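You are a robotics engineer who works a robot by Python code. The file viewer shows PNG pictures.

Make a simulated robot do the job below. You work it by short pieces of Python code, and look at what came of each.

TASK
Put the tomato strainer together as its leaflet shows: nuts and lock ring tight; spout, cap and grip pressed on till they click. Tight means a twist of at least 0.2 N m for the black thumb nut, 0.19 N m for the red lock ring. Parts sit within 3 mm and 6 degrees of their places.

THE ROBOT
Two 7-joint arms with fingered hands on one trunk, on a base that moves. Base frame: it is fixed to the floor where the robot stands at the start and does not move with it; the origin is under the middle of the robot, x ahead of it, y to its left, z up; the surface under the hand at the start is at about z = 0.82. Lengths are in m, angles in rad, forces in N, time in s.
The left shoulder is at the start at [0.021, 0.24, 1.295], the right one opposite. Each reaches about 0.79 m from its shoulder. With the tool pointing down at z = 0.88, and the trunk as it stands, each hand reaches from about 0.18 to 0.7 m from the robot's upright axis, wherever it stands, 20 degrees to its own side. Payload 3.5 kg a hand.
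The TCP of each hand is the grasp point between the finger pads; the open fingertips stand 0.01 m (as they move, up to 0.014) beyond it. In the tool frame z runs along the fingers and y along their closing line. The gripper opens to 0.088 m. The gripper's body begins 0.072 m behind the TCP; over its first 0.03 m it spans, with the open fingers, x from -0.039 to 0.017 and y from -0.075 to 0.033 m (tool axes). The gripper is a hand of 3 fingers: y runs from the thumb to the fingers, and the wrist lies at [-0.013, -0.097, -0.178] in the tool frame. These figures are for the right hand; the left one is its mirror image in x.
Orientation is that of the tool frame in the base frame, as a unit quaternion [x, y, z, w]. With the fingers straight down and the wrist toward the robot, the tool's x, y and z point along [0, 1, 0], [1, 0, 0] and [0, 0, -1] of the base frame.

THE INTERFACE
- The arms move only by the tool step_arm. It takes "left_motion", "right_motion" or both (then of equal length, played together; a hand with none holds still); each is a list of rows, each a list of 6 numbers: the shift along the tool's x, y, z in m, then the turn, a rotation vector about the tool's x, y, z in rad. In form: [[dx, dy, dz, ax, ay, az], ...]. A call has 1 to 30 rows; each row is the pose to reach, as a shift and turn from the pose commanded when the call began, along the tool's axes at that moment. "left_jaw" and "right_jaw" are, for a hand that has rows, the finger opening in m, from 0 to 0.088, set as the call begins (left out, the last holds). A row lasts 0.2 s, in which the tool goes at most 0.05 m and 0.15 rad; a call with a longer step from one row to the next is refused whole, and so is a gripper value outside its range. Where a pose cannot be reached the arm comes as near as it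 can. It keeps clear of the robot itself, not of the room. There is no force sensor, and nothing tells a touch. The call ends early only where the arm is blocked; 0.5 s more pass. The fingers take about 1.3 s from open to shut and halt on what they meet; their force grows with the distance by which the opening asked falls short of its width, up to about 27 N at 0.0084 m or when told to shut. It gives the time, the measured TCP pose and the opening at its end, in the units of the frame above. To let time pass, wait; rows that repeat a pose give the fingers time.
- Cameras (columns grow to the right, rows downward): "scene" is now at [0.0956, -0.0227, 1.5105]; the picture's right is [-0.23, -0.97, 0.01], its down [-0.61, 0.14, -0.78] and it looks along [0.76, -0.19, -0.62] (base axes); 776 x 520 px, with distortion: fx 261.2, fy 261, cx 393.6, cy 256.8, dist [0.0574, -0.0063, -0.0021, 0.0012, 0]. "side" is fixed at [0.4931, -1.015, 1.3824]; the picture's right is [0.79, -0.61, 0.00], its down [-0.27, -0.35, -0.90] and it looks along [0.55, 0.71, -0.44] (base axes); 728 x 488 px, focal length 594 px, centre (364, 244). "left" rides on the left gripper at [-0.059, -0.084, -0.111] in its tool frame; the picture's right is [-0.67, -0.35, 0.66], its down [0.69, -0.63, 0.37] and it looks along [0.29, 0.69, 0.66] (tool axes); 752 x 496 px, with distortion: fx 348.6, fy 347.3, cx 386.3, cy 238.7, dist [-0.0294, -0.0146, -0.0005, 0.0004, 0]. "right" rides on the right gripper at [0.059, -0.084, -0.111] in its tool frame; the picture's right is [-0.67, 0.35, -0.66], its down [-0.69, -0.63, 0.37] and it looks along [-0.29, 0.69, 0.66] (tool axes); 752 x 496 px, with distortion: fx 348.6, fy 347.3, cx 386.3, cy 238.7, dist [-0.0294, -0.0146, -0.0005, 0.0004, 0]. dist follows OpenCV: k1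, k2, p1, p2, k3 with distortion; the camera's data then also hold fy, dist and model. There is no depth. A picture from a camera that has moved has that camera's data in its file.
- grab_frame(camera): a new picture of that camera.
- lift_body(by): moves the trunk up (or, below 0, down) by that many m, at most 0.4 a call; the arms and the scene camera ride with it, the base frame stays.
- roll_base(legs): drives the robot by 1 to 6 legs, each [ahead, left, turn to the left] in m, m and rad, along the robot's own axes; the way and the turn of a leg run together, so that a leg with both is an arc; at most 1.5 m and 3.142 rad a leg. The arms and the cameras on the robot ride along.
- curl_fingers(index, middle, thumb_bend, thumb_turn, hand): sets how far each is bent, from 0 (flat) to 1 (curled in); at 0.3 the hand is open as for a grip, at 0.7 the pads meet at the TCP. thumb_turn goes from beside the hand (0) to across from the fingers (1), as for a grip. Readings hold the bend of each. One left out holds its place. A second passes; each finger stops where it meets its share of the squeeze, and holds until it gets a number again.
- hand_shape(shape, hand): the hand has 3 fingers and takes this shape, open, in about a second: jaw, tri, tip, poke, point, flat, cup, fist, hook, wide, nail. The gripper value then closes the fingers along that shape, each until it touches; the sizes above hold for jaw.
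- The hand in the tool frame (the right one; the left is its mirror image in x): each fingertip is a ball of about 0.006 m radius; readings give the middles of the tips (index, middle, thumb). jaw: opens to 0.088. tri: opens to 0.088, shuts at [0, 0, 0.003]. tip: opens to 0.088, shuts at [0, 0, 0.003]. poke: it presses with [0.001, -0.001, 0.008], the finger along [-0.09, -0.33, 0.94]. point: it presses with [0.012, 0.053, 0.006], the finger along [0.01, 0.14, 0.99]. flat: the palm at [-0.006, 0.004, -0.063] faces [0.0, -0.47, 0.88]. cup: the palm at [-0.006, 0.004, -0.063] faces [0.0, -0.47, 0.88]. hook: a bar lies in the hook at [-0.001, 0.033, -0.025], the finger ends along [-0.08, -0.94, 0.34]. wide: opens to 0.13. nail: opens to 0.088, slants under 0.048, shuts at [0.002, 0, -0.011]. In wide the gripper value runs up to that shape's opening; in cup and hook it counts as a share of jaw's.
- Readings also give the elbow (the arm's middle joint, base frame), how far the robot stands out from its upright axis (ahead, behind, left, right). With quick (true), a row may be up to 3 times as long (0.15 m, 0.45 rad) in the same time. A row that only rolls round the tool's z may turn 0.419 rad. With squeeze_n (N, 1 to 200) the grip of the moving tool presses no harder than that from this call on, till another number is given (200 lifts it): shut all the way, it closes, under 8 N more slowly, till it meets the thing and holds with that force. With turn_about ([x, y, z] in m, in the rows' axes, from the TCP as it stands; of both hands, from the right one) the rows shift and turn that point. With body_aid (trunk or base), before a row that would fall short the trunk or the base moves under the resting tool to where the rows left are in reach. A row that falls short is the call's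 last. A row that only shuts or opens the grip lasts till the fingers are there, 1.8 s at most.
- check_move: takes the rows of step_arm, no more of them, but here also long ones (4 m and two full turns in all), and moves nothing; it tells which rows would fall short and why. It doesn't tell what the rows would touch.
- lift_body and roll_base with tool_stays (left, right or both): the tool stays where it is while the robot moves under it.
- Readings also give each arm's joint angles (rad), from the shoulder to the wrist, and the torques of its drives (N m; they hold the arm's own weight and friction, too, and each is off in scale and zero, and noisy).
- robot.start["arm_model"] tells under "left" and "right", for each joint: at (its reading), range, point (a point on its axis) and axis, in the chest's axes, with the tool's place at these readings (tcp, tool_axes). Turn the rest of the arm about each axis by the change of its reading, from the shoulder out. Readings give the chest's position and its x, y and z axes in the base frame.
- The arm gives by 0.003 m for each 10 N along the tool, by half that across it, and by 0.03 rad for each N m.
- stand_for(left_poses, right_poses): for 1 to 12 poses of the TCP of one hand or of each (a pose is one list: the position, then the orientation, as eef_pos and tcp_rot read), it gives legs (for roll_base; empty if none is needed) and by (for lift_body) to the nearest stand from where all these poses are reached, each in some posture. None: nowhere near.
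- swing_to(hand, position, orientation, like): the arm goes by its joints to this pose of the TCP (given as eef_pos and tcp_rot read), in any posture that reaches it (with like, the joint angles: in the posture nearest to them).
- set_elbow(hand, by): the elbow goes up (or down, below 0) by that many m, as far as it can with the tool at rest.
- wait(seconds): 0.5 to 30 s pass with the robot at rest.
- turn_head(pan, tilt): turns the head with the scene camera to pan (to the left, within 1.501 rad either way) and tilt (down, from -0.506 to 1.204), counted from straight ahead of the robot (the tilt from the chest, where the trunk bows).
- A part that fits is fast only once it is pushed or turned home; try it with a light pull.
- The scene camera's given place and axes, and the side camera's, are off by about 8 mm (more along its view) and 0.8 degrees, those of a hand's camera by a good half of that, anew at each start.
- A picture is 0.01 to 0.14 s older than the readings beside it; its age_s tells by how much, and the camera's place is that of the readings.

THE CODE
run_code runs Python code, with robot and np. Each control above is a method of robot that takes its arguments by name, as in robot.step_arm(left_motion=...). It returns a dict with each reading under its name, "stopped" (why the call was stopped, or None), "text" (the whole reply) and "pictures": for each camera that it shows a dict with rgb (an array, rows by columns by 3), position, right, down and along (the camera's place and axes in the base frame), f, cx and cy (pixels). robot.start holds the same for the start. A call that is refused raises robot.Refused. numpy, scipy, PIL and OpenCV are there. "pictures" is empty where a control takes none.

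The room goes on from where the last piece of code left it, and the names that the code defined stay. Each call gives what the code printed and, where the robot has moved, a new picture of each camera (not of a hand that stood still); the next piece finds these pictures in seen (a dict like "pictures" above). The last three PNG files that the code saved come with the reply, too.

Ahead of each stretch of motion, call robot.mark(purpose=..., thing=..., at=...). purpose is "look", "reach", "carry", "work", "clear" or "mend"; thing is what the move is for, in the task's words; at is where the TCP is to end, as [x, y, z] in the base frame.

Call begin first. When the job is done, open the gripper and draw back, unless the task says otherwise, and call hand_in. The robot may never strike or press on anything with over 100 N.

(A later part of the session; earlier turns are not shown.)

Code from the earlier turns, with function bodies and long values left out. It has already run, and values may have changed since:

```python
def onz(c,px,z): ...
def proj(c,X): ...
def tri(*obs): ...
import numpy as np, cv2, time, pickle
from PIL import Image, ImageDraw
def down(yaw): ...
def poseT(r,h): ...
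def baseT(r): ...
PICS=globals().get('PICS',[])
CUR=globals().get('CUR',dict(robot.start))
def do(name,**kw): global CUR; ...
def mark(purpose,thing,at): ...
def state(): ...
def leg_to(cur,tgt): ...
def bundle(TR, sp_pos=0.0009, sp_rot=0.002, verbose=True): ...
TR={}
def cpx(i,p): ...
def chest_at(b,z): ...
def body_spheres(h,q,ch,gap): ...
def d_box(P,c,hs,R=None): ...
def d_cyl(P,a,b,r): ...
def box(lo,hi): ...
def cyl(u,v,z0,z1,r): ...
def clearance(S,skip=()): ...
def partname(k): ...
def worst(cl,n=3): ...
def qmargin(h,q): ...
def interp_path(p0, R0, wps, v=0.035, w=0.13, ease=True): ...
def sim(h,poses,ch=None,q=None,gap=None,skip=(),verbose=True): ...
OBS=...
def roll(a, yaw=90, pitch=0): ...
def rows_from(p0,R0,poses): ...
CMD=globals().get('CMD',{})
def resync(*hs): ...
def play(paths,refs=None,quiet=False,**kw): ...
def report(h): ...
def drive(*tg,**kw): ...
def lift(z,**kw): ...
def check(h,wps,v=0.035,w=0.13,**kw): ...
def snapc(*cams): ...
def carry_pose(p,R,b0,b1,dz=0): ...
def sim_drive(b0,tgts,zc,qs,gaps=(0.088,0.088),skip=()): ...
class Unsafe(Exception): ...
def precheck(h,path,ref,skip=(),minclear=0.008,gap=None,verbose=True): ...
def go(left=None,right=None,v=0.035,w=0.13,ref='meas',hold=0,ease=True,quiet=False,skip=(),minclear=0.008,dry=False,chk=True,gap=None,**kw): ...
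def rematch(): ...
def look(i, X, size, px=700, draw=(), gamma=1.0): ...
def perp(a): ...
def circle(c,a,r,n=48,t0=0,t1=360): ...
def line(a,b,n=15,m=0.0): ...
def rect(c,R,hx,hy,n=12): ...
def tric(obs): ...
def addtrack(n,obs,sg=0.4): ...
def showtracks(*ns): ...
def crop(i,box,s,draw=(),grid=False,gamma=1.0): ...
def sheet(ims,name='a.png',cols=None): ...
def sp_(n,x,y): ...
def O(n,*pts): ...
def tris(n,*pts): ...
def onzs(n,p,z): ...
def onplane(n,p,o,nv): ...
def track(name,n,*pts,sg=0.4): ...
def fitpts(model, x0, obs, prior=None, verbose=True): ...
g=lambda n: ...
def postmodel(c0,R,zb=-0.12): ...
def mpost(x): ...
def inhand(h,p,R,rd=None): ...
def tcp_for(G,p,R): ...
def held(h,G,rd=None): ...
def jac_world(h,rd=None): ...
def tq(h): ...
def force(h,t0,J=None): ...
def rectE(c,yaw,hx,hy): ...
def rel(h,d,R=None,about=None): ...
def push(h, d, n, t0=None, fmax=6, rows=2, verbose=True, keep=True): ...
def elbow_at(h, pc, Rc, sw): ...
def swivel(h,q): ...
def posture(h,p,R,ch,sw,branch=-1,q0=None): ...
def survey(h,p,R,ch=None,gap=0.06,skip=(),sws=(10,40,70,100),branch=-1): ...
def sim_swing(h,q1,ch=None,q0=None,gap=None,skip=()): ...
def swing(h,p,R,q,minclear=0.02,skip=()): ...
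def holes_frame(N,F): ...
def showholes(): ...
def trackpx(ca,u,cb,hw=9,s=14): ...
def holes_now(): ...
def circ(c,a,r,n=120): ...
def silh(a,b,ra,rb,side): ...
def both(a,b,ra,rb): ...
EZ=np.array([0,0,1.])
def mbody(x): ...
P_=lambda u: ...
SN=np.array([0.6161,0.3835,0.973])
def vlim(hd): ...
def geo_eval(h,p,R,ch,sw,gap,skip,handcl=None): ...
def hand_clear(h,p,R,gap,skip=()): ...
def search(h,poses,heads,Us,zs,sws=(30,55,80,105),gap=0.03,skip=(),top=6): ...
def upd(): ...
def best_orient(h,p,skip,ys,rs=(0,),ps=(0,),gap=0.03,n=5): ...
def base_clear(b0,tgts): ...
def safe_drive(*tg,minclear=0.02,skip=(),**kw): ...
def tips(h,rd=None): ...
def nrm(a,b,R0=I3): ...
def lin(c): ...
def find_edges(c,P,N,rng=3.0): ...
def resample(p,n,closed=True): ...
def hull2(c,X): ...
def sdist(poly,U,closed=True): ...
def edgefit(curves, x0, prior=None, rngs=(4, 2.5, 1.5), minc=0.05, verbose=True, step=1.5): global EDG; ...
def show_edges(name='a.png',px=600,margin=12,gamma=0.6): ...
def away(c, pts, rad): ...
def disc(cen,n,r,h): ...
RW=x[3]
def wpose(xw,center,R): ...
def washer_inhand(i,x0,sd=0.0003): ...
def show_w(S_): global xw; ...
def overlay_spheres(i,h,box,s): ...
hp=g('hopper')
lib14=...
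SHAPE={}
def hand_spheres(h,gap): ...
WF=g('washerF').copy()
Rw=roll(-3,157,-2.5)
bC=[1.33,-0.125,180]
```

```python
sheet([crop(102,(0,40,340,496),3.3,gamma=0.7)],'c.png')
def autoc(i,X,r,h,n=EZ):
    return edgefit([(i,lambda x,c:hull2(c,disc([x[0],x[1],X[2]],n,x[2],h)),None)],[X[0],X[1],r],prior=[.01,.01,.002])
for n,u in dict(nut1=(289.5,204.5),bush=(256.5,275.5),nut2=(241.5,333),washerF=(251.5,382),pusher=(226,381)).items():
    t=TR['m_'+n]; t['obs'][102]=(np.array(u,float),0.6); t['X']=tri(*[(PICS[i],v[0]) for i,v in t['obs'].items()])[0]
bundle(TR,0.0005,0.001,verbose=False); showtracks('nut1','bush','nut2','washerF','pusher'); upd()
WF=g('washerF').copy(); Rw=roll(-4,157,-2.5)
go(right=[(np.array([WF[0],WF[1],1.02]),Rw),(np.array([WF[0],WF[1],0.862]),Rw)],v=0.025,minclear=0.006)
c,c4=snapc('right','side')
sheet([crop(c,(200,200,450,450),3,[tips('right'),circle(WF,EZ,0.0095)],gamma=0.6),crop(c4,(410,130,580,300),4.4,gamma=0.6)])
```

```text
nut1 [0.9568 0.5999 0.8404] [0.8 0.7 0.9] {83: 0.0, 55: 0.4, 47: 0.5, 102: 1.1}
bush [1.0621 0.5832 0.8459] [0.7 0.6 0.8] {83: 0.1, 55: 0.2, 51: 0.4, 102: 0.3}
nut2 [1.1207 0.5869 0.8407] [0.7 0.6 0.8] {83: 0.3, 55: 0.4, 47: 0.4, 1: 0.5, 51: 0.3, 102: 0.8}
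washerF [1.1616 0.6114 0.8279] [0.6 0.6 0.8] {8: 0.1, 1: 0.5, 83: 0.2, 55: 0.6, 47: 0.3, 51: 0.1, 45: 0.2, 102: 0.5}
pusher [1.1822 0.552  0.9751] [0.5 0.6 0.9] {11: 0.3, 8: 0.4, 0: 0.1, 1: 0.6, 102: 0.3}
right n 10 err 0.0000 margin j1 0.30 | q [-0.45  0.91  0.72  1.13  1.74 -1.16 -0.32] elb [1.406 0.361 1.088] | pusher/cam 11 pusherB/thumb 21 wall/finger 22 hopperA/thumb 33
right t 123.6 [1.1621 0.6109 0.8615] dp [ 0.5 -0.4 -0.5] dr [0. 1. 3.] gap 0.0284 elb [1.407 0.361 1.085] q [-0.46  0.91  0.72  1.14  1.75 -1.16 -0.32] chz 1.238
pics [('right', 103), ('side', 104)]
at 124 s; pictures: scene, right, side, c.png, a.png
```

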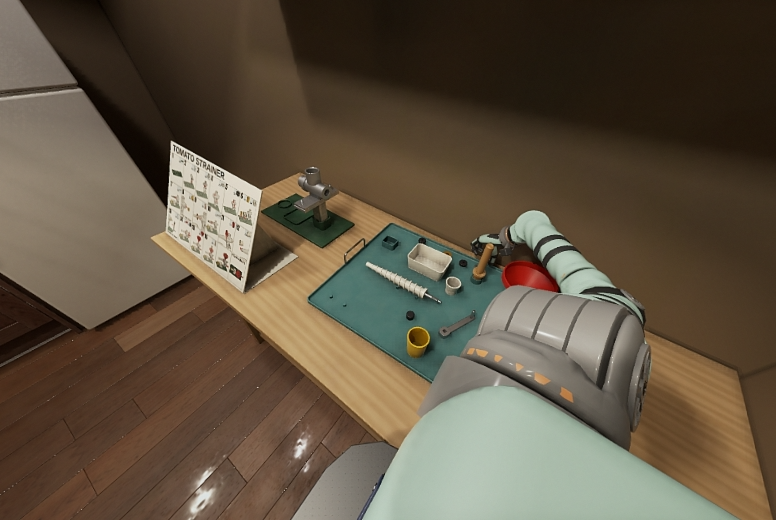

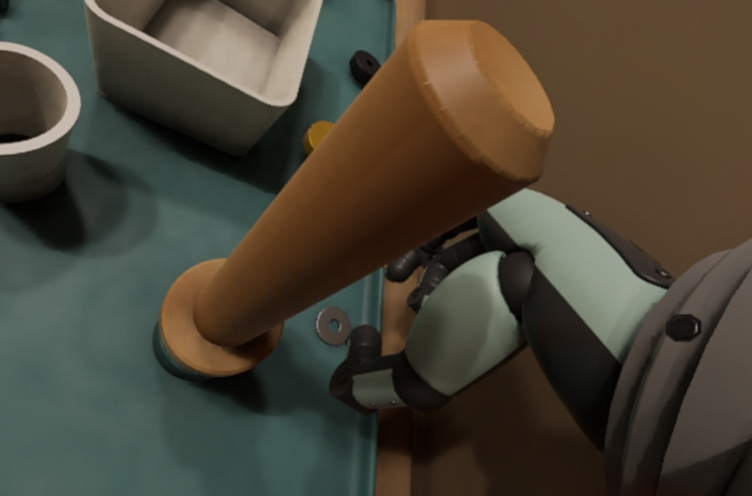

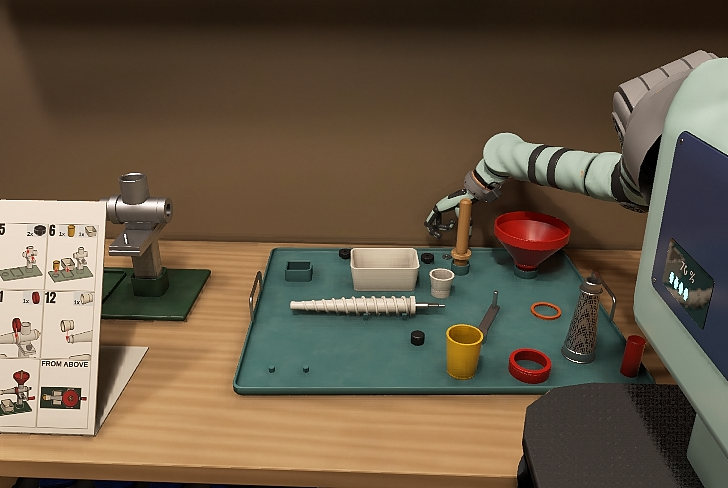

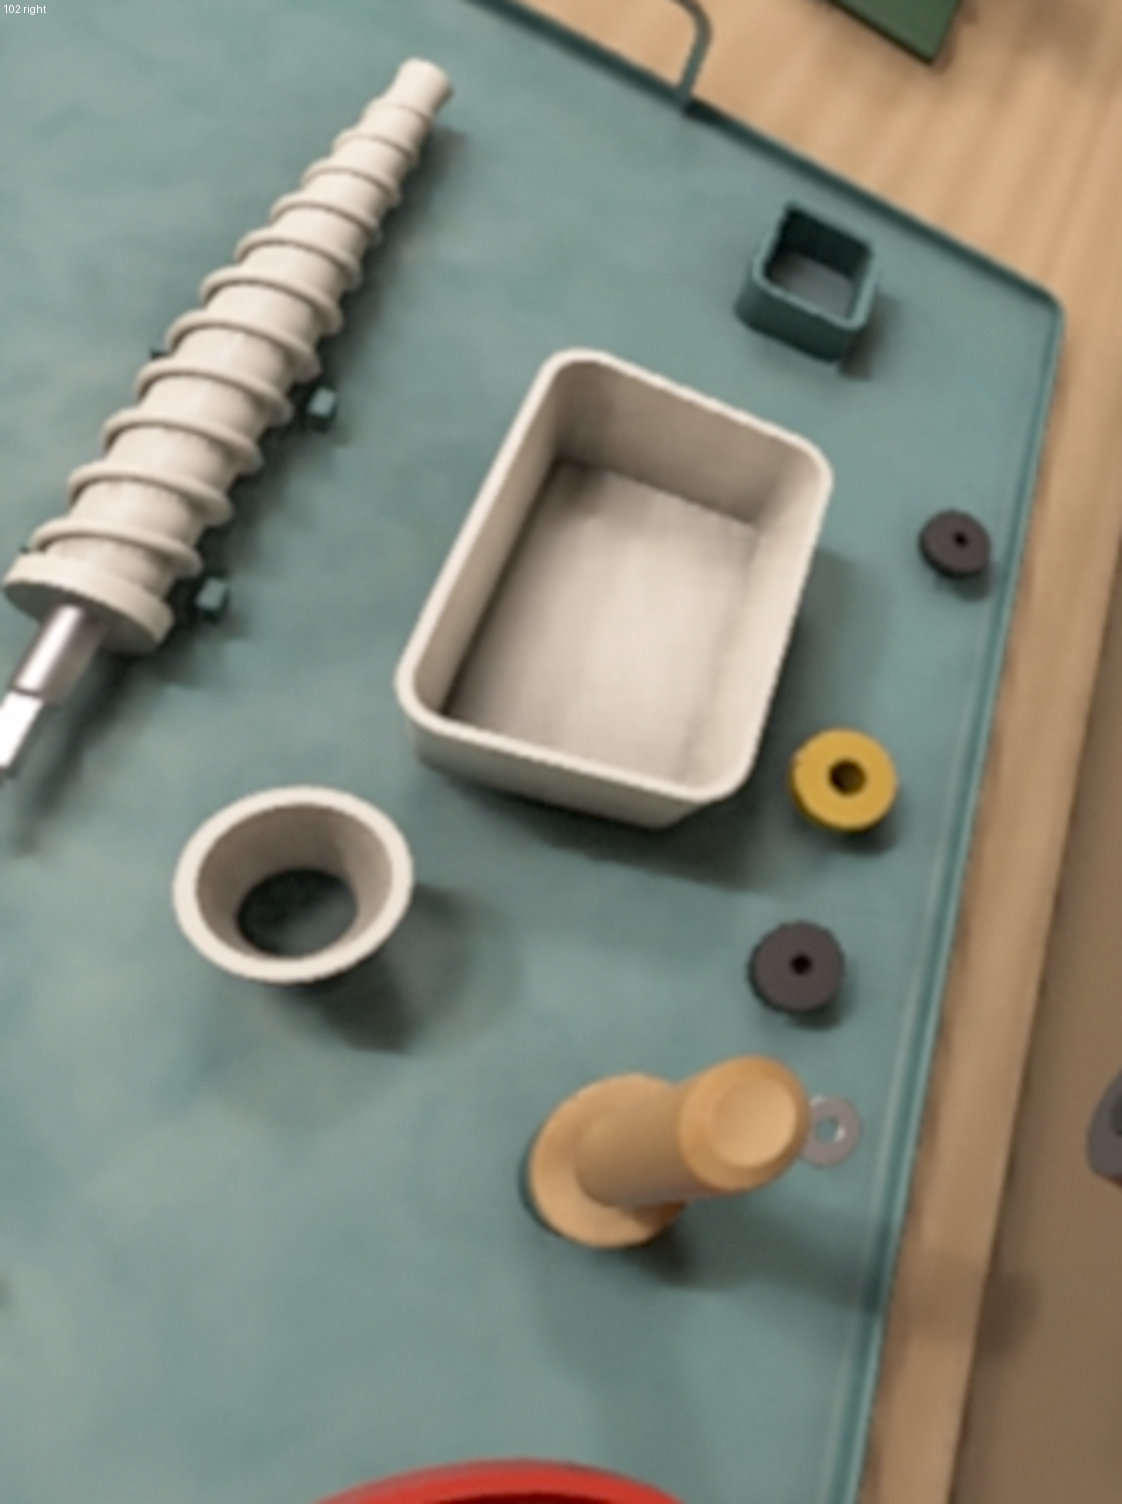

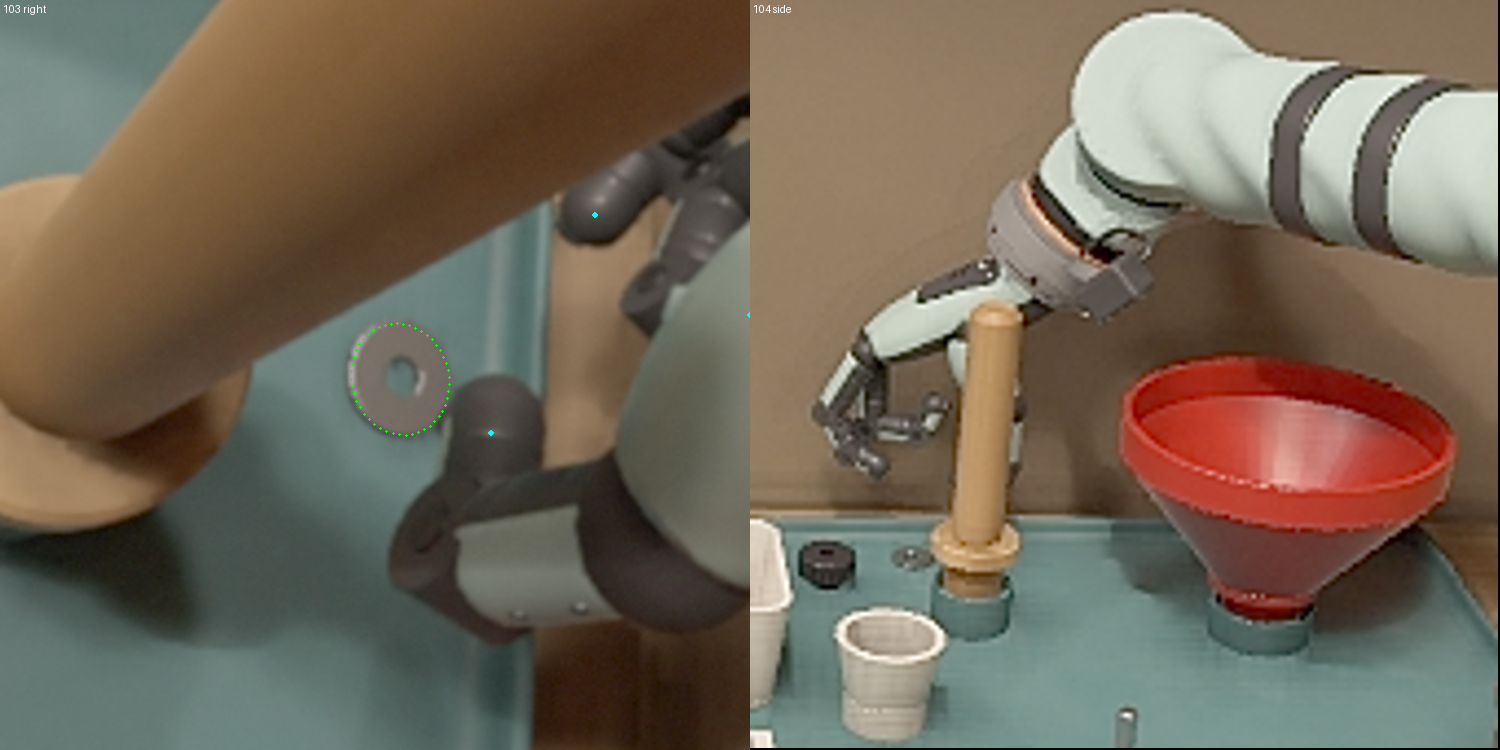

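```python
WF=onzs('a',(402,378),0.8279); print(WF)
mid=np.array([0.0014,-0.0003,-0.011])
go(right=[(np.array([WF[0],WF[1],0.8262+0.0105])-Rw@mid,Rw)],v=0.012,skip=('tray','table'),hold=1,minclear=0.004)
t,T=poseT(CUR,'right'); e=t+T@mid-WF; print(e); t0=tq('right')
go(right=[rel('right',[-0.6*e[0],-0.6*e[1],-0.002])],ref='cmd',chk=False,quiet=True); t0=tq('right')
ok=push('right',[0,0,-0.0075],5,t0,fmax=2.5,rows=1,keep=False)
t,T=poseT(CUR,'right'); print(t+T@mid-WF,tips('right'))
c1,=snapc('right')
sheet([crop(c1,(280,220,460,420),4,[tips('right'),circle(WF,EZ,0.0095)],gamma=0.6)])
```

```text
[1.1615 0.6114 0.8279]
right n 5 err 0.0000 margin j1 0.71 | q [-0.37  0.87  0.69  1.02  1.72 -1.12 -0.43] elb [1.389 0.356 1.072] | pusher/cam 10 hopperA/cam 12 pusherB/thumb 17 nut2/finger 18
right t 124.7 [1.1616 0.6109 0.8242] dp [-0.3 -1.  -1.4] dr [-1. -1. -7.] gap 0.0284 elb [1.392 0.353 1.072] q [-0.38  0.87  0.69  1.04  1.71 -1.11 -0.42] chz 1.238
[-0.0004 -0.001   0.0074]
0 moved [-1.7  0.  -0.4] F [ 0.1  0.1 -0.1] gap 0.0277
1 moved [-0.4 -1.7 -2.4] F [-0.3  0.1 -2.5] gap 0.0278
[ 0.0007 -0.0013  0.0047] [[1.1438 0.619  0.8315]
 [1.1677 0.6194 0.8614]
 [1.1811 0.6016 0.8332]]
pics [('right', 105)]
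at 126 s; pictures: scene, right, side, a.png
```

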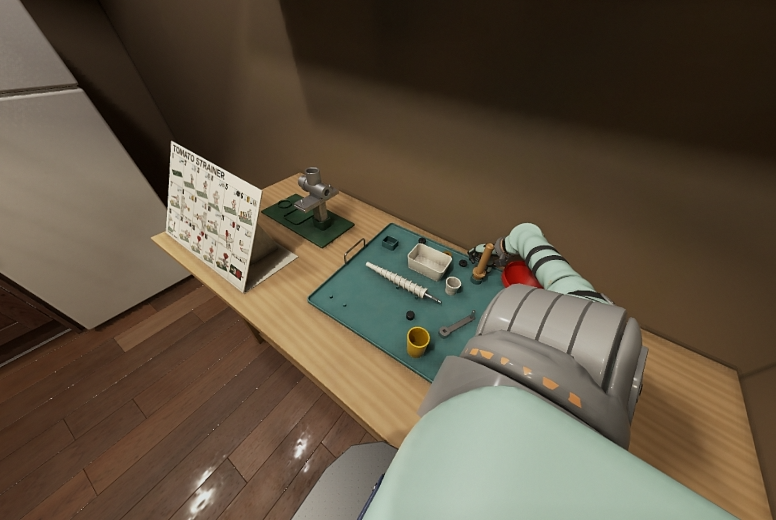

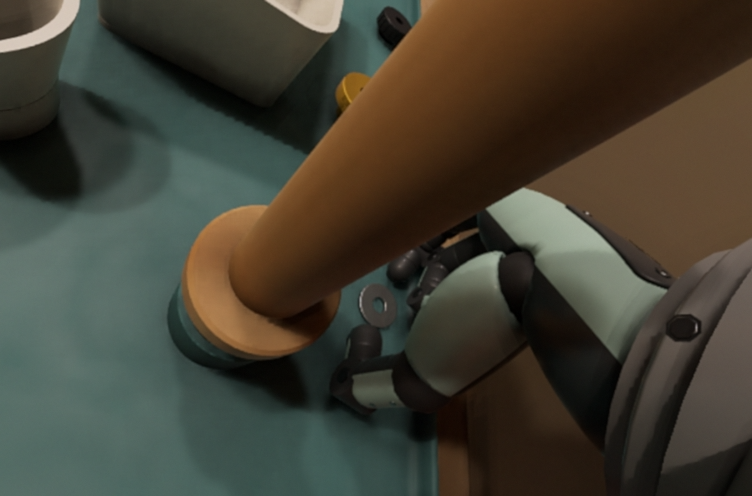

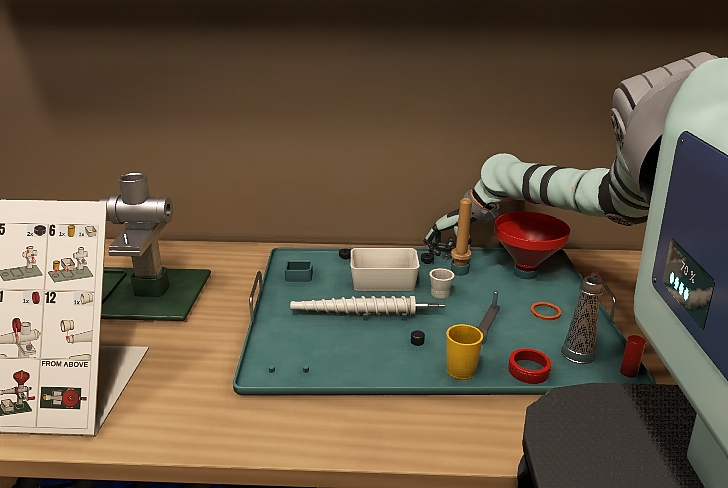

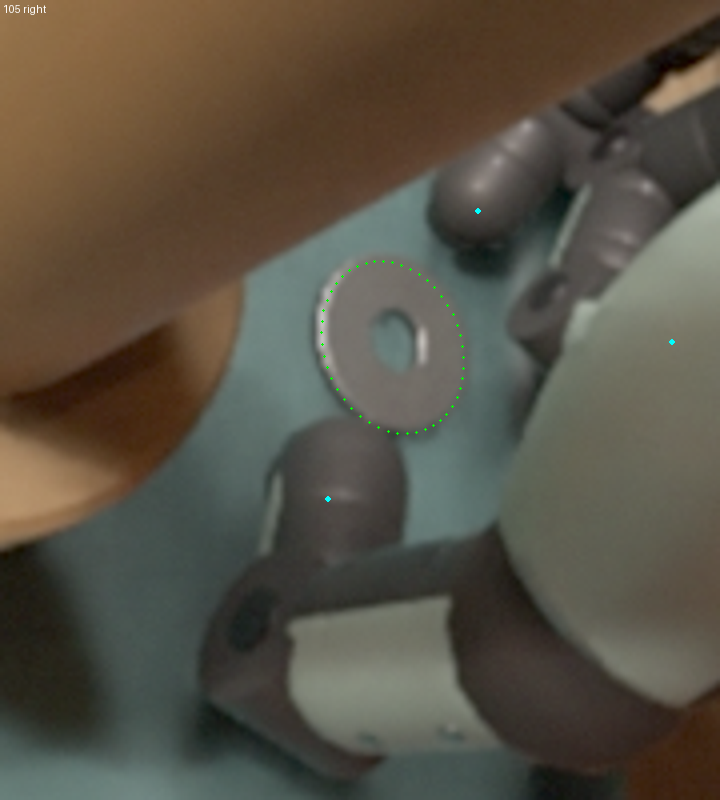

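```python
go(right=[rel('right',[0,0.0006,-0.0008])],ref='cmd',chk=False,right_jaw=0.0,squeeze_n=5,hold=5); print(CUR['right_fingertips'])
c1,=snapc('right')
mark('carry','washer',[0.616,0.3835,0.953])
go(right=[rel('right',[0,0,0.032])],ref='cmd',chk=False,v=0.008,ease=False); print(CUR['right_fingertips'])
c,=snapc('right')
sheet([crop(k,(320,250,430,360),6,[tips('right',k['rd'])],gamma=0.6) for k in(c1,c)])
```

```text
right t 128.4 [1.1626 0.6126 0.8211] dp [ 0.5 -0.5  1.3] dr [ 1. -2. -7.] gap 0.0146 elb [1.392 0.356 1.07 ] q [-0.37  0.87  0.68  1.01  1.72 -1.11 -0.44] chz 1.238
[[0.0021, 0.0114, -0.0115], [-0.0071, -0.0018, -0.0481], [0.0013, -0.015, -0.0108]]
pics [('right', 106)]
right t 129.7 [1.1622 0.6143 0.853 ] dp [0.  1.1 1.2] dr [ 1. -2. -7.] gap 0.0 elb [1.404 0.361 1.084] q [-0.44  0.91  0.71  1.1   1.74 -1.15 -0.34] chz 1.238
[[0.0044, 0.0046, -0.0101], [-0.007, -0.0035, -0.0407], [0.0012, -0.0067, -0.0107]]
pics [('right', 107)]
at 130 s; pictures: scene, right, side, a.png
```

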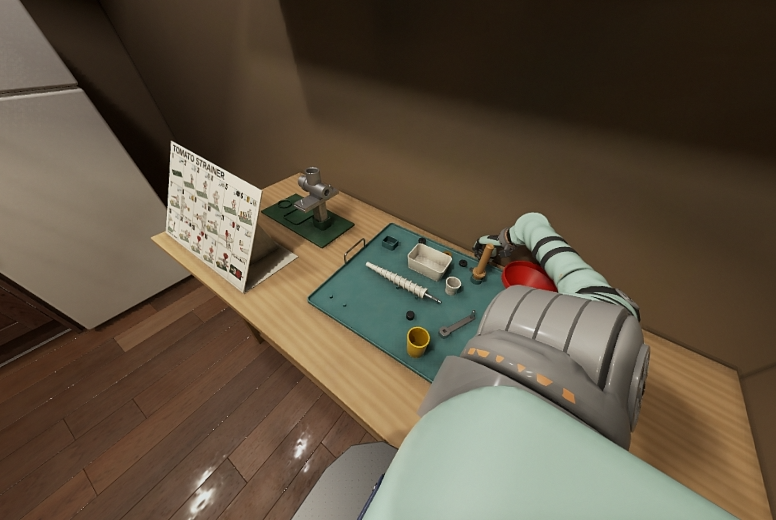

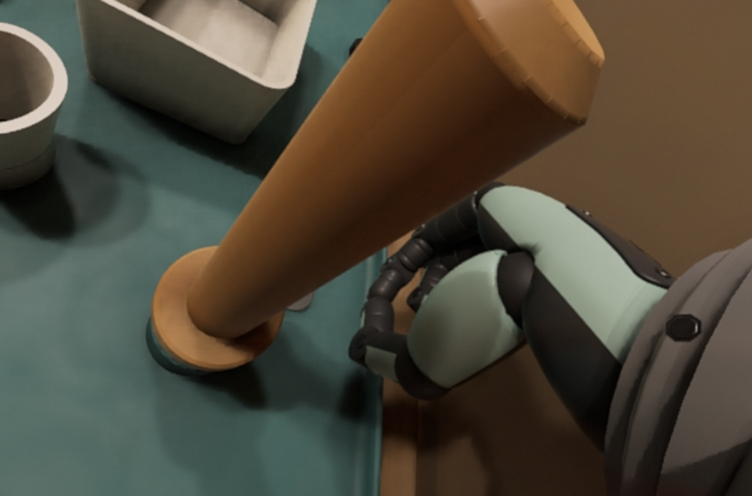

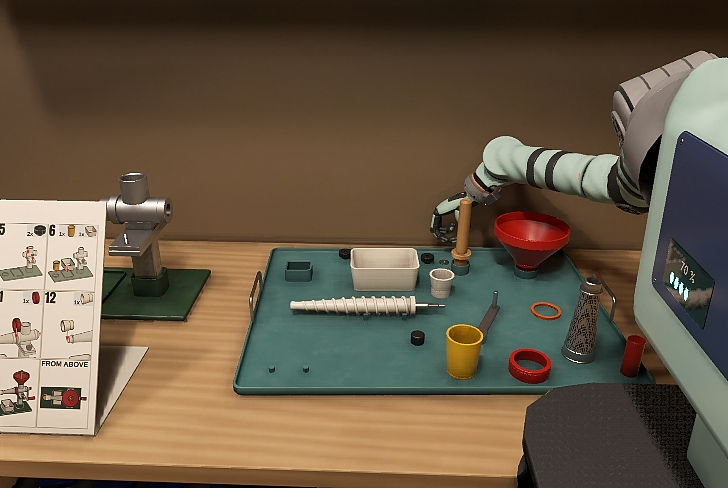

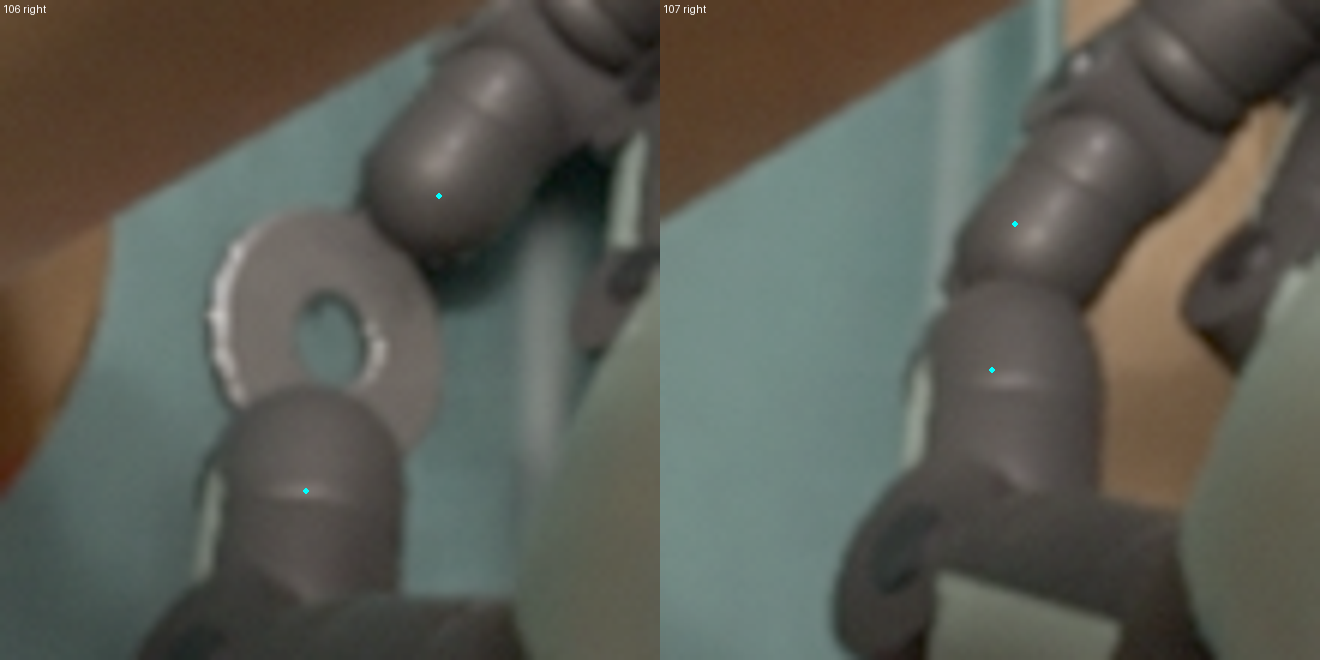

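```python
c4,c3=snapc('side','scene')
for i,u in((106,(374.4,306.6)),(105,(378.5,305)),(92,(377.3,307)),(91,(377.5,306))):
    X=onz(PICS[i],u,0.8279); t,T=poseT(PICS[i]['rd'],'right'); print(i,T.T@(X-t),PICS[i]['rd']['right_fingertips'])
sheet([crop(107,(250,260,340,350),7,gamma=0.6),crop(c4,(410,235,480,305),9,gamma=0.6),crop(c3,(450,245,500,295),12.6,gamma=0.6)])
```

```text
pics [('side', 108), ('scene', 109)]
106 [ 0.0024 -0.0016 -0.0066] [[0.0021, 0.0114, -0.0115], [-0.0071, -0.0018, -0.0481], [0.0013, -0.015, -0.0108]]
105 [ 0.0003  0.0015 -0.0065] [[0.0004, 0.0201, -0.0109], [-0.0073, -0.0029, -0.0404], [0.0018, -0.021, -0.0107]]
92 [ 0.0025 -0.0018 -0.0066] [[0.0021, 0.0139, -0.0115], [-0.0067, -0.0028, -0.0391], [0.0018, -0.016, -0.0127]]
91 [-0.0003 -0.0015 -0.0071] [[0.001, 0.0209, -0.0115], [-0.0067, -0.0028, -0.0391], [0.0006, -0.0208, -0.0116]]
at 130 s; pictures: a.png
```

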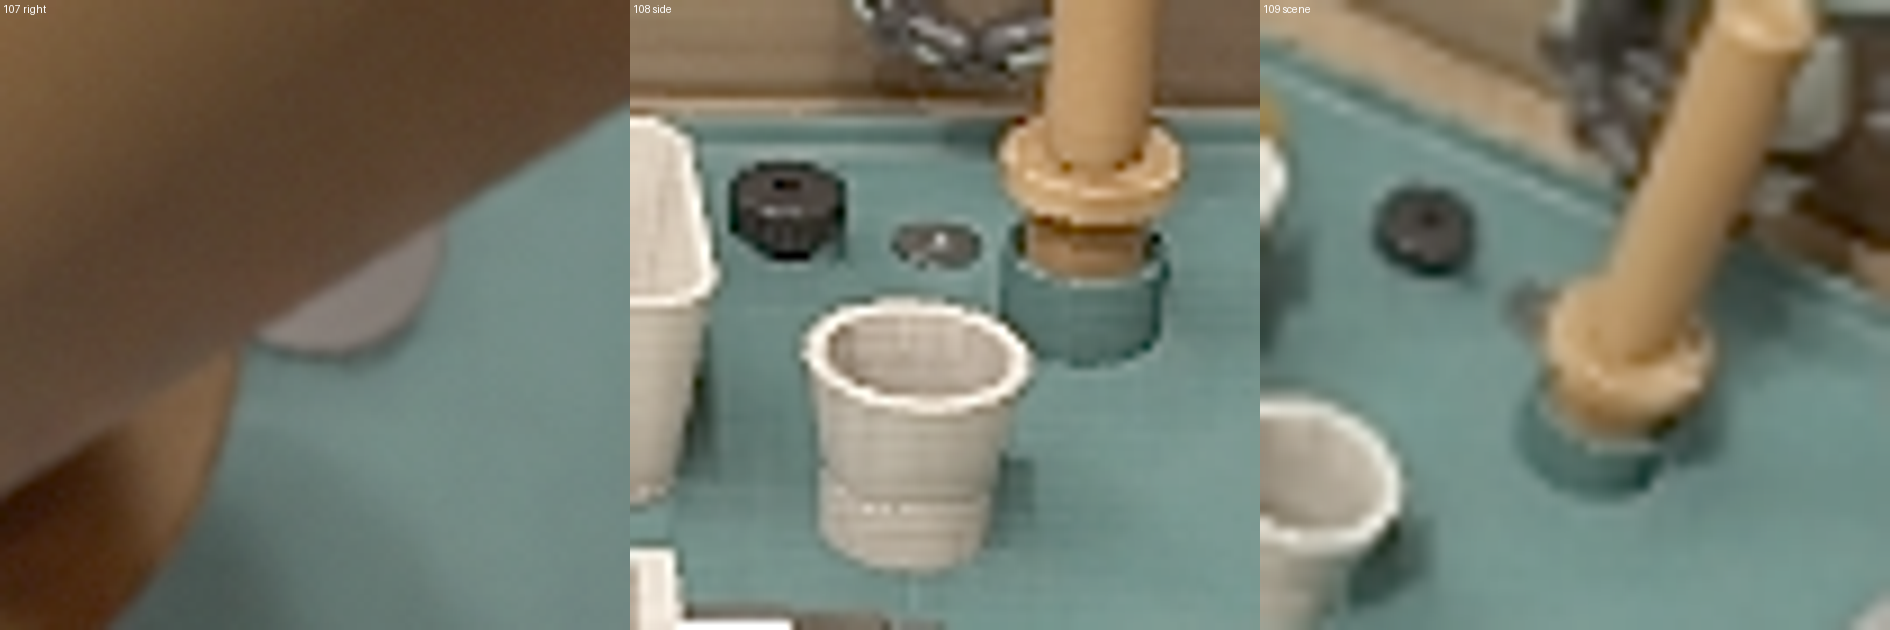

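```python
x=fitpts(lambda x:dict(o=circ([x[0],x[1],0.8279],EZ,0.0097),c=np.array([x[0],x[1],0.8279])),[1.152,0.583],[('o',k) for k in O('a',(443,240),(415,320),(340,353),(262,338))]+[('c',k) for k in O('a',(937,246))])
WF=np.array([x[0],x[1],0.8279])
OBS['pusherB']=cyl(1.1812,0.552,0.82,0.868,0.0195); OBS['dish']=box([0.972,0.468,0.82],[1.099,0.558,0.874])
best_orient('right',[WF[0],WF[1],0.821],('tray','table'),range(20,211,5),(0,),gap=0.028,n=5)
best_orient('right',[WF[0],WF[1],0.821],('tray','table'),range(20,211,5),(5,10),gap=0.028,n=5)
print('left'); best_orient('left',[WF[0],WF[1],0.821],('tray','table'),range(0,120,5),(0,),gap=0.028,n=5)
for y in(45,55):
    print(y); search('right',[([WF[0],WF[1],0.821],down(y)),([WF[0],WF[1],1.0],down(y))],(180,),np.arange(0.8,1.4,0.05),(1.17,1.24))
```

```text
fit [1.1543 0.5889] sd [0.14 0.19] res [-0.5  0.6 -0.  -0.2  0.3 -0.8]
   (50, 0, 0, 'nut2/thumb 4 pusher/palm 4 pusherB/finger 11')
   (45, 0, 0, 'nut2/thumb 2 pusher/palm 7 dish/thumb 10')
   (55, 0, 0, 'pusher/palm 1 nut2/thumb 6 pusherB/finger 11')
   (40, 0, 0, 'nut2/thumb -1 dish/thumb 7 pusher/palm 8')
   (60, 0, 0, 'pusher/palm -1 nut2/thumb 8 pusherB/finger 11')
   (70, 10, 0, 'nut2/thumb 9 pusher/palm 11 pusherB/thumb 14')
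   (75, 10, 0, 'pusher/palm 8 nut2/thumb 11 pusherB/thumb 11')
   (65, 10, 0, 'nut2/thumb 7 pusher/palm 13 dish/thumb 15')
   (60, 5, 0, 'nut2/thumb 7 pusher/palm 7 pusherB/finger 14')
   (60, 10, 0, 'nut2/thumb 6 dish/thumb 12 pusher/palm 16')
left
   (65, 0, 0, 'pusherB/thumb 9 nut2/thumb 9 pusher/palm 14')
   (60, 0, 0, 'nut2/thumb 7 pusherB/thumb 11 pusher/palm 16')
   (70, 0, 0, 'pusherB/thumb 6 nut2/thumb 11 pusher/palm 11')
   (55, 0, 0, 'nut2/thumb 5 pusherB/thumb 14 pusher/palm 18')
   (75, 0, 0, 'pusherB/thumb 3 pusher/palm 9 nut2/thumb 13')
45
   (1.01, 180, (0.85), 1.17, [(55, 0.061, (0.517), 57), (55, 0.141, (0.489), 79)])
55
   (0.94, 180, (0.85), 1.17, [(55, 0.056, (0.519), 53), (55, 0.148, (0.491), 75)])
at 130 s; pictures: none, as the robot has not moved
```

```python
for U,zc in((0.88,1.238),(0.95,1.238),(0.95,1.19),(1.02,1.238)):
    ch=chest_at([U,-0.125,180],zc); print(U,zc)
    survey('right',[WF[0],WF[1],0.821],roll(2,55),ch,0.028,('tray','table'),sws=(30,60,90))
    print(' other branch'); survey('right',[WF[0],WF[1],0.821],roll(2,55),ch,0.028,('tray','table'),sws=(60,),branch=1)
    print(' stud'); survey('right',[SN[0],SN[1],0.955],down(175),ch,0.028,('postP',),sws=(60,));
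```

```text
0.88 1.238
 sw 30 -> 30 err 0.000 q [-0.48  0.34  1.7   1.18  0.53 -1.22  0.74] m j1 0.67 pusher/palm 5 nut2/thumb 5 pusherB/finger 12
 sw 60 -> 60 err 0.000 q [-0.75  0.37  1.28  1.18  0.72 -1.11  1.04] m j1 0.41 pusher/palm 5 nut2/thumb 5 pusherB/finger 12
 sw 90 -> 90 err 0.000 q [-1.    0.52  0.83  1.17  0.88 -0.91  1.35] m j1 0.15 pusher/palm 5 nut2/thumb 5 pusherB/finger 12
 other branch
 sw 60 -> 111 err 0.000 q [-1.13  0.68  0.54  1.16 -2.57  0.74 -1.96] m j1 0.02 pusher/palm 5 nut2/thumb 5 pusherB/finger 12
 stud
 sw 60 -> 60 err 0.000 q [-0.56  0.79  0.66  2.15  1.46 -1.4   0.38] m j4 0.36 hCollar/finger 12 hNeck/palm 14 hTube/finger 15
0.95 1.238
 sw 30 -> 30 err 0.000 q [-0.42  0.29  1.57  1.37  0.48 -1.36  0.96] m j2 0.69 pusher/palm 5 nut2/thumb 5 pusherB/finger 12
 sw 60 -> 60 err 0.000 q [-0.72  0.36  1.16  1.37  0.67 -1.27  1.31] m j1 0.43 pusher/palm 5 nut2/thumb 5 pusherB/finger 12
 sw 90 -> 90 err 0.000 q [-0.98  0.55  0.77  1.36  0.82 -1.09  1.63] m j1 0.17 pusher/palm 5 nut2/thumb 5 pusherB/finger 12
 other branch
 sw 60 -> 27 err 0.000 q [-0.41  0.29  1.59  1.37  2.84  1.36 -2.96] m j5 0.02 pusher/palm 5 nut2/thumb 5 pusherB/finger 12
 stud
 sw 60 -> 60 err 0.000 q [-0.35  0.93  0.48  2.01  1.39 -1.38  0.48] m j4 0.50 hCollar/finger 12 hNeck/palm 14 hTube/finger 15
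0.95 1.19
 sw 30 -> 30 err 0.000 q [-0.46  0.3   1.6   1.48  0.61 -1.52  1.01] m j1 0.70 pusher/palm 5 nut2/thumb 5 pusherB/finger 12
 sw 60 -> 60 err 0.000 q [-0.78  0.36  1.21  1.48  0.8  -1.39  1.33] m j1 0.37 pusher/palm 5 nut2/thumb 5 pusherB/finger 12
 sw 90 -> 90 err 0.000 q [-1.07  0.55  0.84  1.47  0.93 -1.16  1.62] m j1 0.09 pusher/palm 5 nut2/thumb 5 pusherB/finger 12
 other branch
 sw 60 -> 90 err 0.000 q [-1.07  0.55  0.84  1.47 -2.84  1.16 -2.15] m j5 0.02 pusher/palm 5 nut2/thumb 5 pusherB/finger 12
 stud
 sw 60 -> 60 err 0.000 q [-0.37  1.01  0.62  2.08  1.53 -1.48  0.57] m j4 0.43 hCollar/finger 12 hNeck/palm 14 hTube/finger 15
1.02 1.238
 sw 30 -> 30 err 0.000 q [-0.38  0.28  1.42  1.49  0.44 -1.49  1.18] m j2 0.68 pusher/palm 5 nut2/thumb 5 pusherB/finger 12
 sw 60 -> 60 err 0.000 q [-0.69  0.4   1.03  1.48  0.66 -1.42  1.55] m j1 0.46 pusher/palm 5 nut2/thumb 5 pusherB/finger 12
 sw 90 -> 90 err 0.000 q [-0.95  0.64  0.67  1.47  0.82 -1.26  1.87] m j1 0.20 pusher/palm 5 nut2/thumb 5 pusherB/finger 12
 other branch
 sw 60 -> 45 err 0.000 q [-0.53  0.32  1.23  1.49  2.84  1.47 -2.63] m j5 0.02 pusher/palm 5 nut2/thumb 5 pusherB/finger 12
 stud
 sw 60 -> 60 err 0.000 q [-0.1   1.02  0.28  1.83  1.36 -1.35  0.53] m j4 0.69 hCollar/finger 12 hNeck/palm 14 hTube/finger 15
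at 130 s; pictures: none, as the robot has not moved
```

```python
mark('mend','washer',[WF[0],WF[1],0.821])
p,R=CMD['right']
go(right=[(p+[0,0,0.16],R),(np.array([1.13,0.57,1.04]),down(125))],right_jaw=0.028,v=0.03,minclear=0.005)
bB=[0.95,-0.125,180]
r=do('roll_base',legs=[leg_to(baseT(CUR),bB)],tool_stays='right'); resync(); state()
Rw=roll(1,55)
q=check('right',[(np.array([WF[0]-0.008,WF[1],1.03]),down(58)),(np.array([WF[0]-0.006,WF[1]+0.004,0.865]),Rw)],gap=0.028)
```

```text
right n 11 err 0.0000 margin j1 0.17 | q [-0.98  1.18  0.95  1.82  1.41 -1.26  1.1 ] elb [1.459 0.382 1.221] | pusher/cam 13 wall/finger 19 pusherB/thumb 26 hopperA/thumb 34
right t 132.3 [1.1324 0.569  1.0402] dp [ 2.4 -1.   0.2] dr [-2.  3.  0.] gap 0.0277 elb [1.458 0.377 1.182] q [-0.83  1.09  0.95  1.84  1.4  -1.41  1.08] chz 1.241
t 140.2 base [  0.9529  -0.122  180.5476] chest [ 0.9653 -0.1234  1.2419] pitch 3.0 travel [-0.317, 0.137] out [0.541, 0.332, 0.59, 0.737]
left [ 0.4729 -0.3867  1.1227] y [-0.9597  0.1163  0.2556] z [-0.2275  0.2117 -0.9505] gap 0.0876 jaw elb [ 0.8082 -0.6457  1.2265] q [ 0.68  1.42 -0.48  2.19  1.32 -1.11  1.25]
right [1.1282 0.5678 1.041 ] y [-0.5852  0.8109 -0.0021] z [-0.0019 -0.004  -1.    ] gap 0.0277 nail elb [1.2143 0.2178 1.1666] q [-1.15  0.43  1.45  1.54  1.96 -1.44 -0.08]
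right n 15 err 0.0000 margin j1 0.02 | q [-0.98  0.48  0.94  1.48  0.86 -1.26  1.57] elb [1.18  0.242 1.116] | pusher/palm 10 dish/thumb 16 pusherB/thumb 27 wall/finger 29
at 140 s; pictures: scene, right, left, side
```

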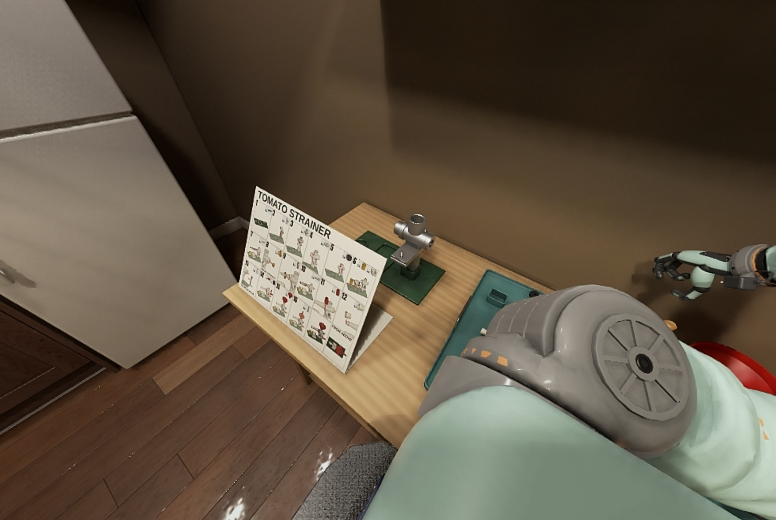

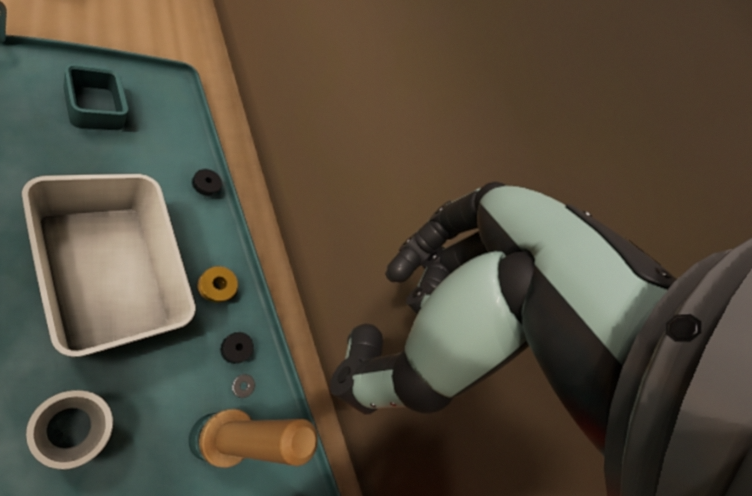

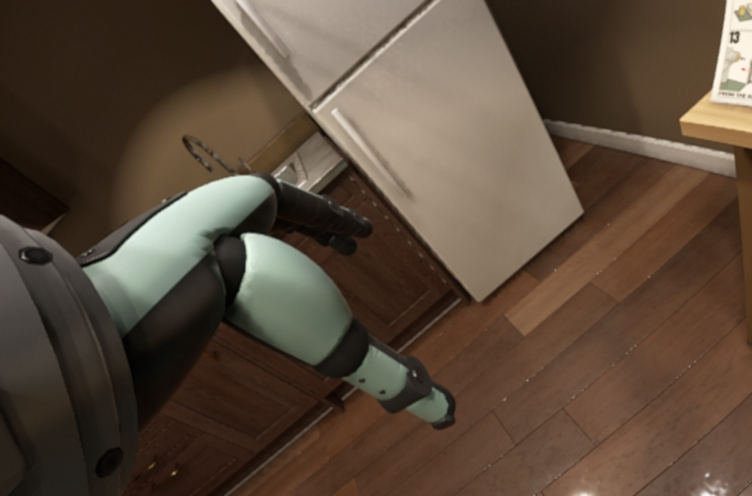

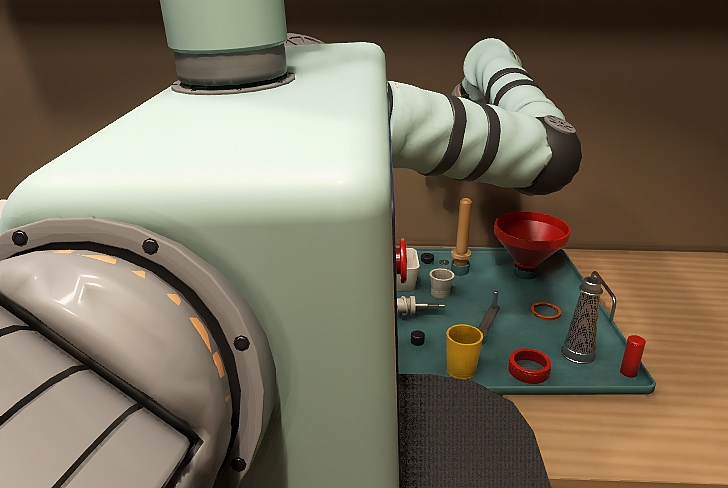

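```python
c,=snapc('right'); x=edgefit([(c['id'],lambda x,c:hull2(c,disc([x[0],x[1],0.8279],EZ,RW,0.0018)),None)],WF[:2]); WF=np.array([x[0],x[1],0.8279])
do('set_elbow',hand='right',by=-0.05); resync('right'); report('right')
go(right=[(np.array([WF[0]-0.010,WF[1],1.03]),down(58)),(np.array([WF[0]-0.003,WF[1]+0.002,0.862]),Rw)],gap=0.028,v=0.025,minclear=0.005)
c,=snapc('right'); x=edgefit([(c['id'],lambda x,c:hull2(c,disc([x[0],x[1],0.8279],EZ,RW,0.0018)),away(c,tips('right')[[0,2]],0.009))],WF[:2])
sheet([crop(c,(200,200,450,450),3,[tips('right'),circle([x[0],x[1],0.8279],EZ,0.0095)],gamma=0.6)])
```

```text
pics [('right', 110)]
edgefit [1.1543 0.5885] sd [0.11 0.11] n [43] med [0.48]
right t 141.2 [1.1291 0.5684 1.0418] dp [0. 0. 0.] dr [0. 0. 0.] gap 0.0275 elb [1.188 0.23  1.115] q [-0.94  0.42  1.66  1.54  1.87 -1.74  0.01] chz 1.240
right n 17 err 0.0000 margin j1 0.22 | q [-0.72  0.33  1.27  1.49  0.73 -1.42  1.3 ] elb [1.14  0.221 1.045] | pusher/palm 6 dish/thumb 18 pusherB/thumb 23 nut2/thumb 27
right t 145.0 [1.1508 0.5911 0.8592] dp [-0.5  0.6 -2.8] dr [2. 4. 2.] gap 0.0275 elb [1.124 0.22  1.037] q [-0.66  0.32  1.35  1.47  0.69 -1.42  1.22] chz 1.242
pics [('right', 111)]
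edgefit [1.1559 0.5875] sd [0.06 0.06] n [50] med [0.22]
at 145 s; pictures: scene, right, side, a.png
```

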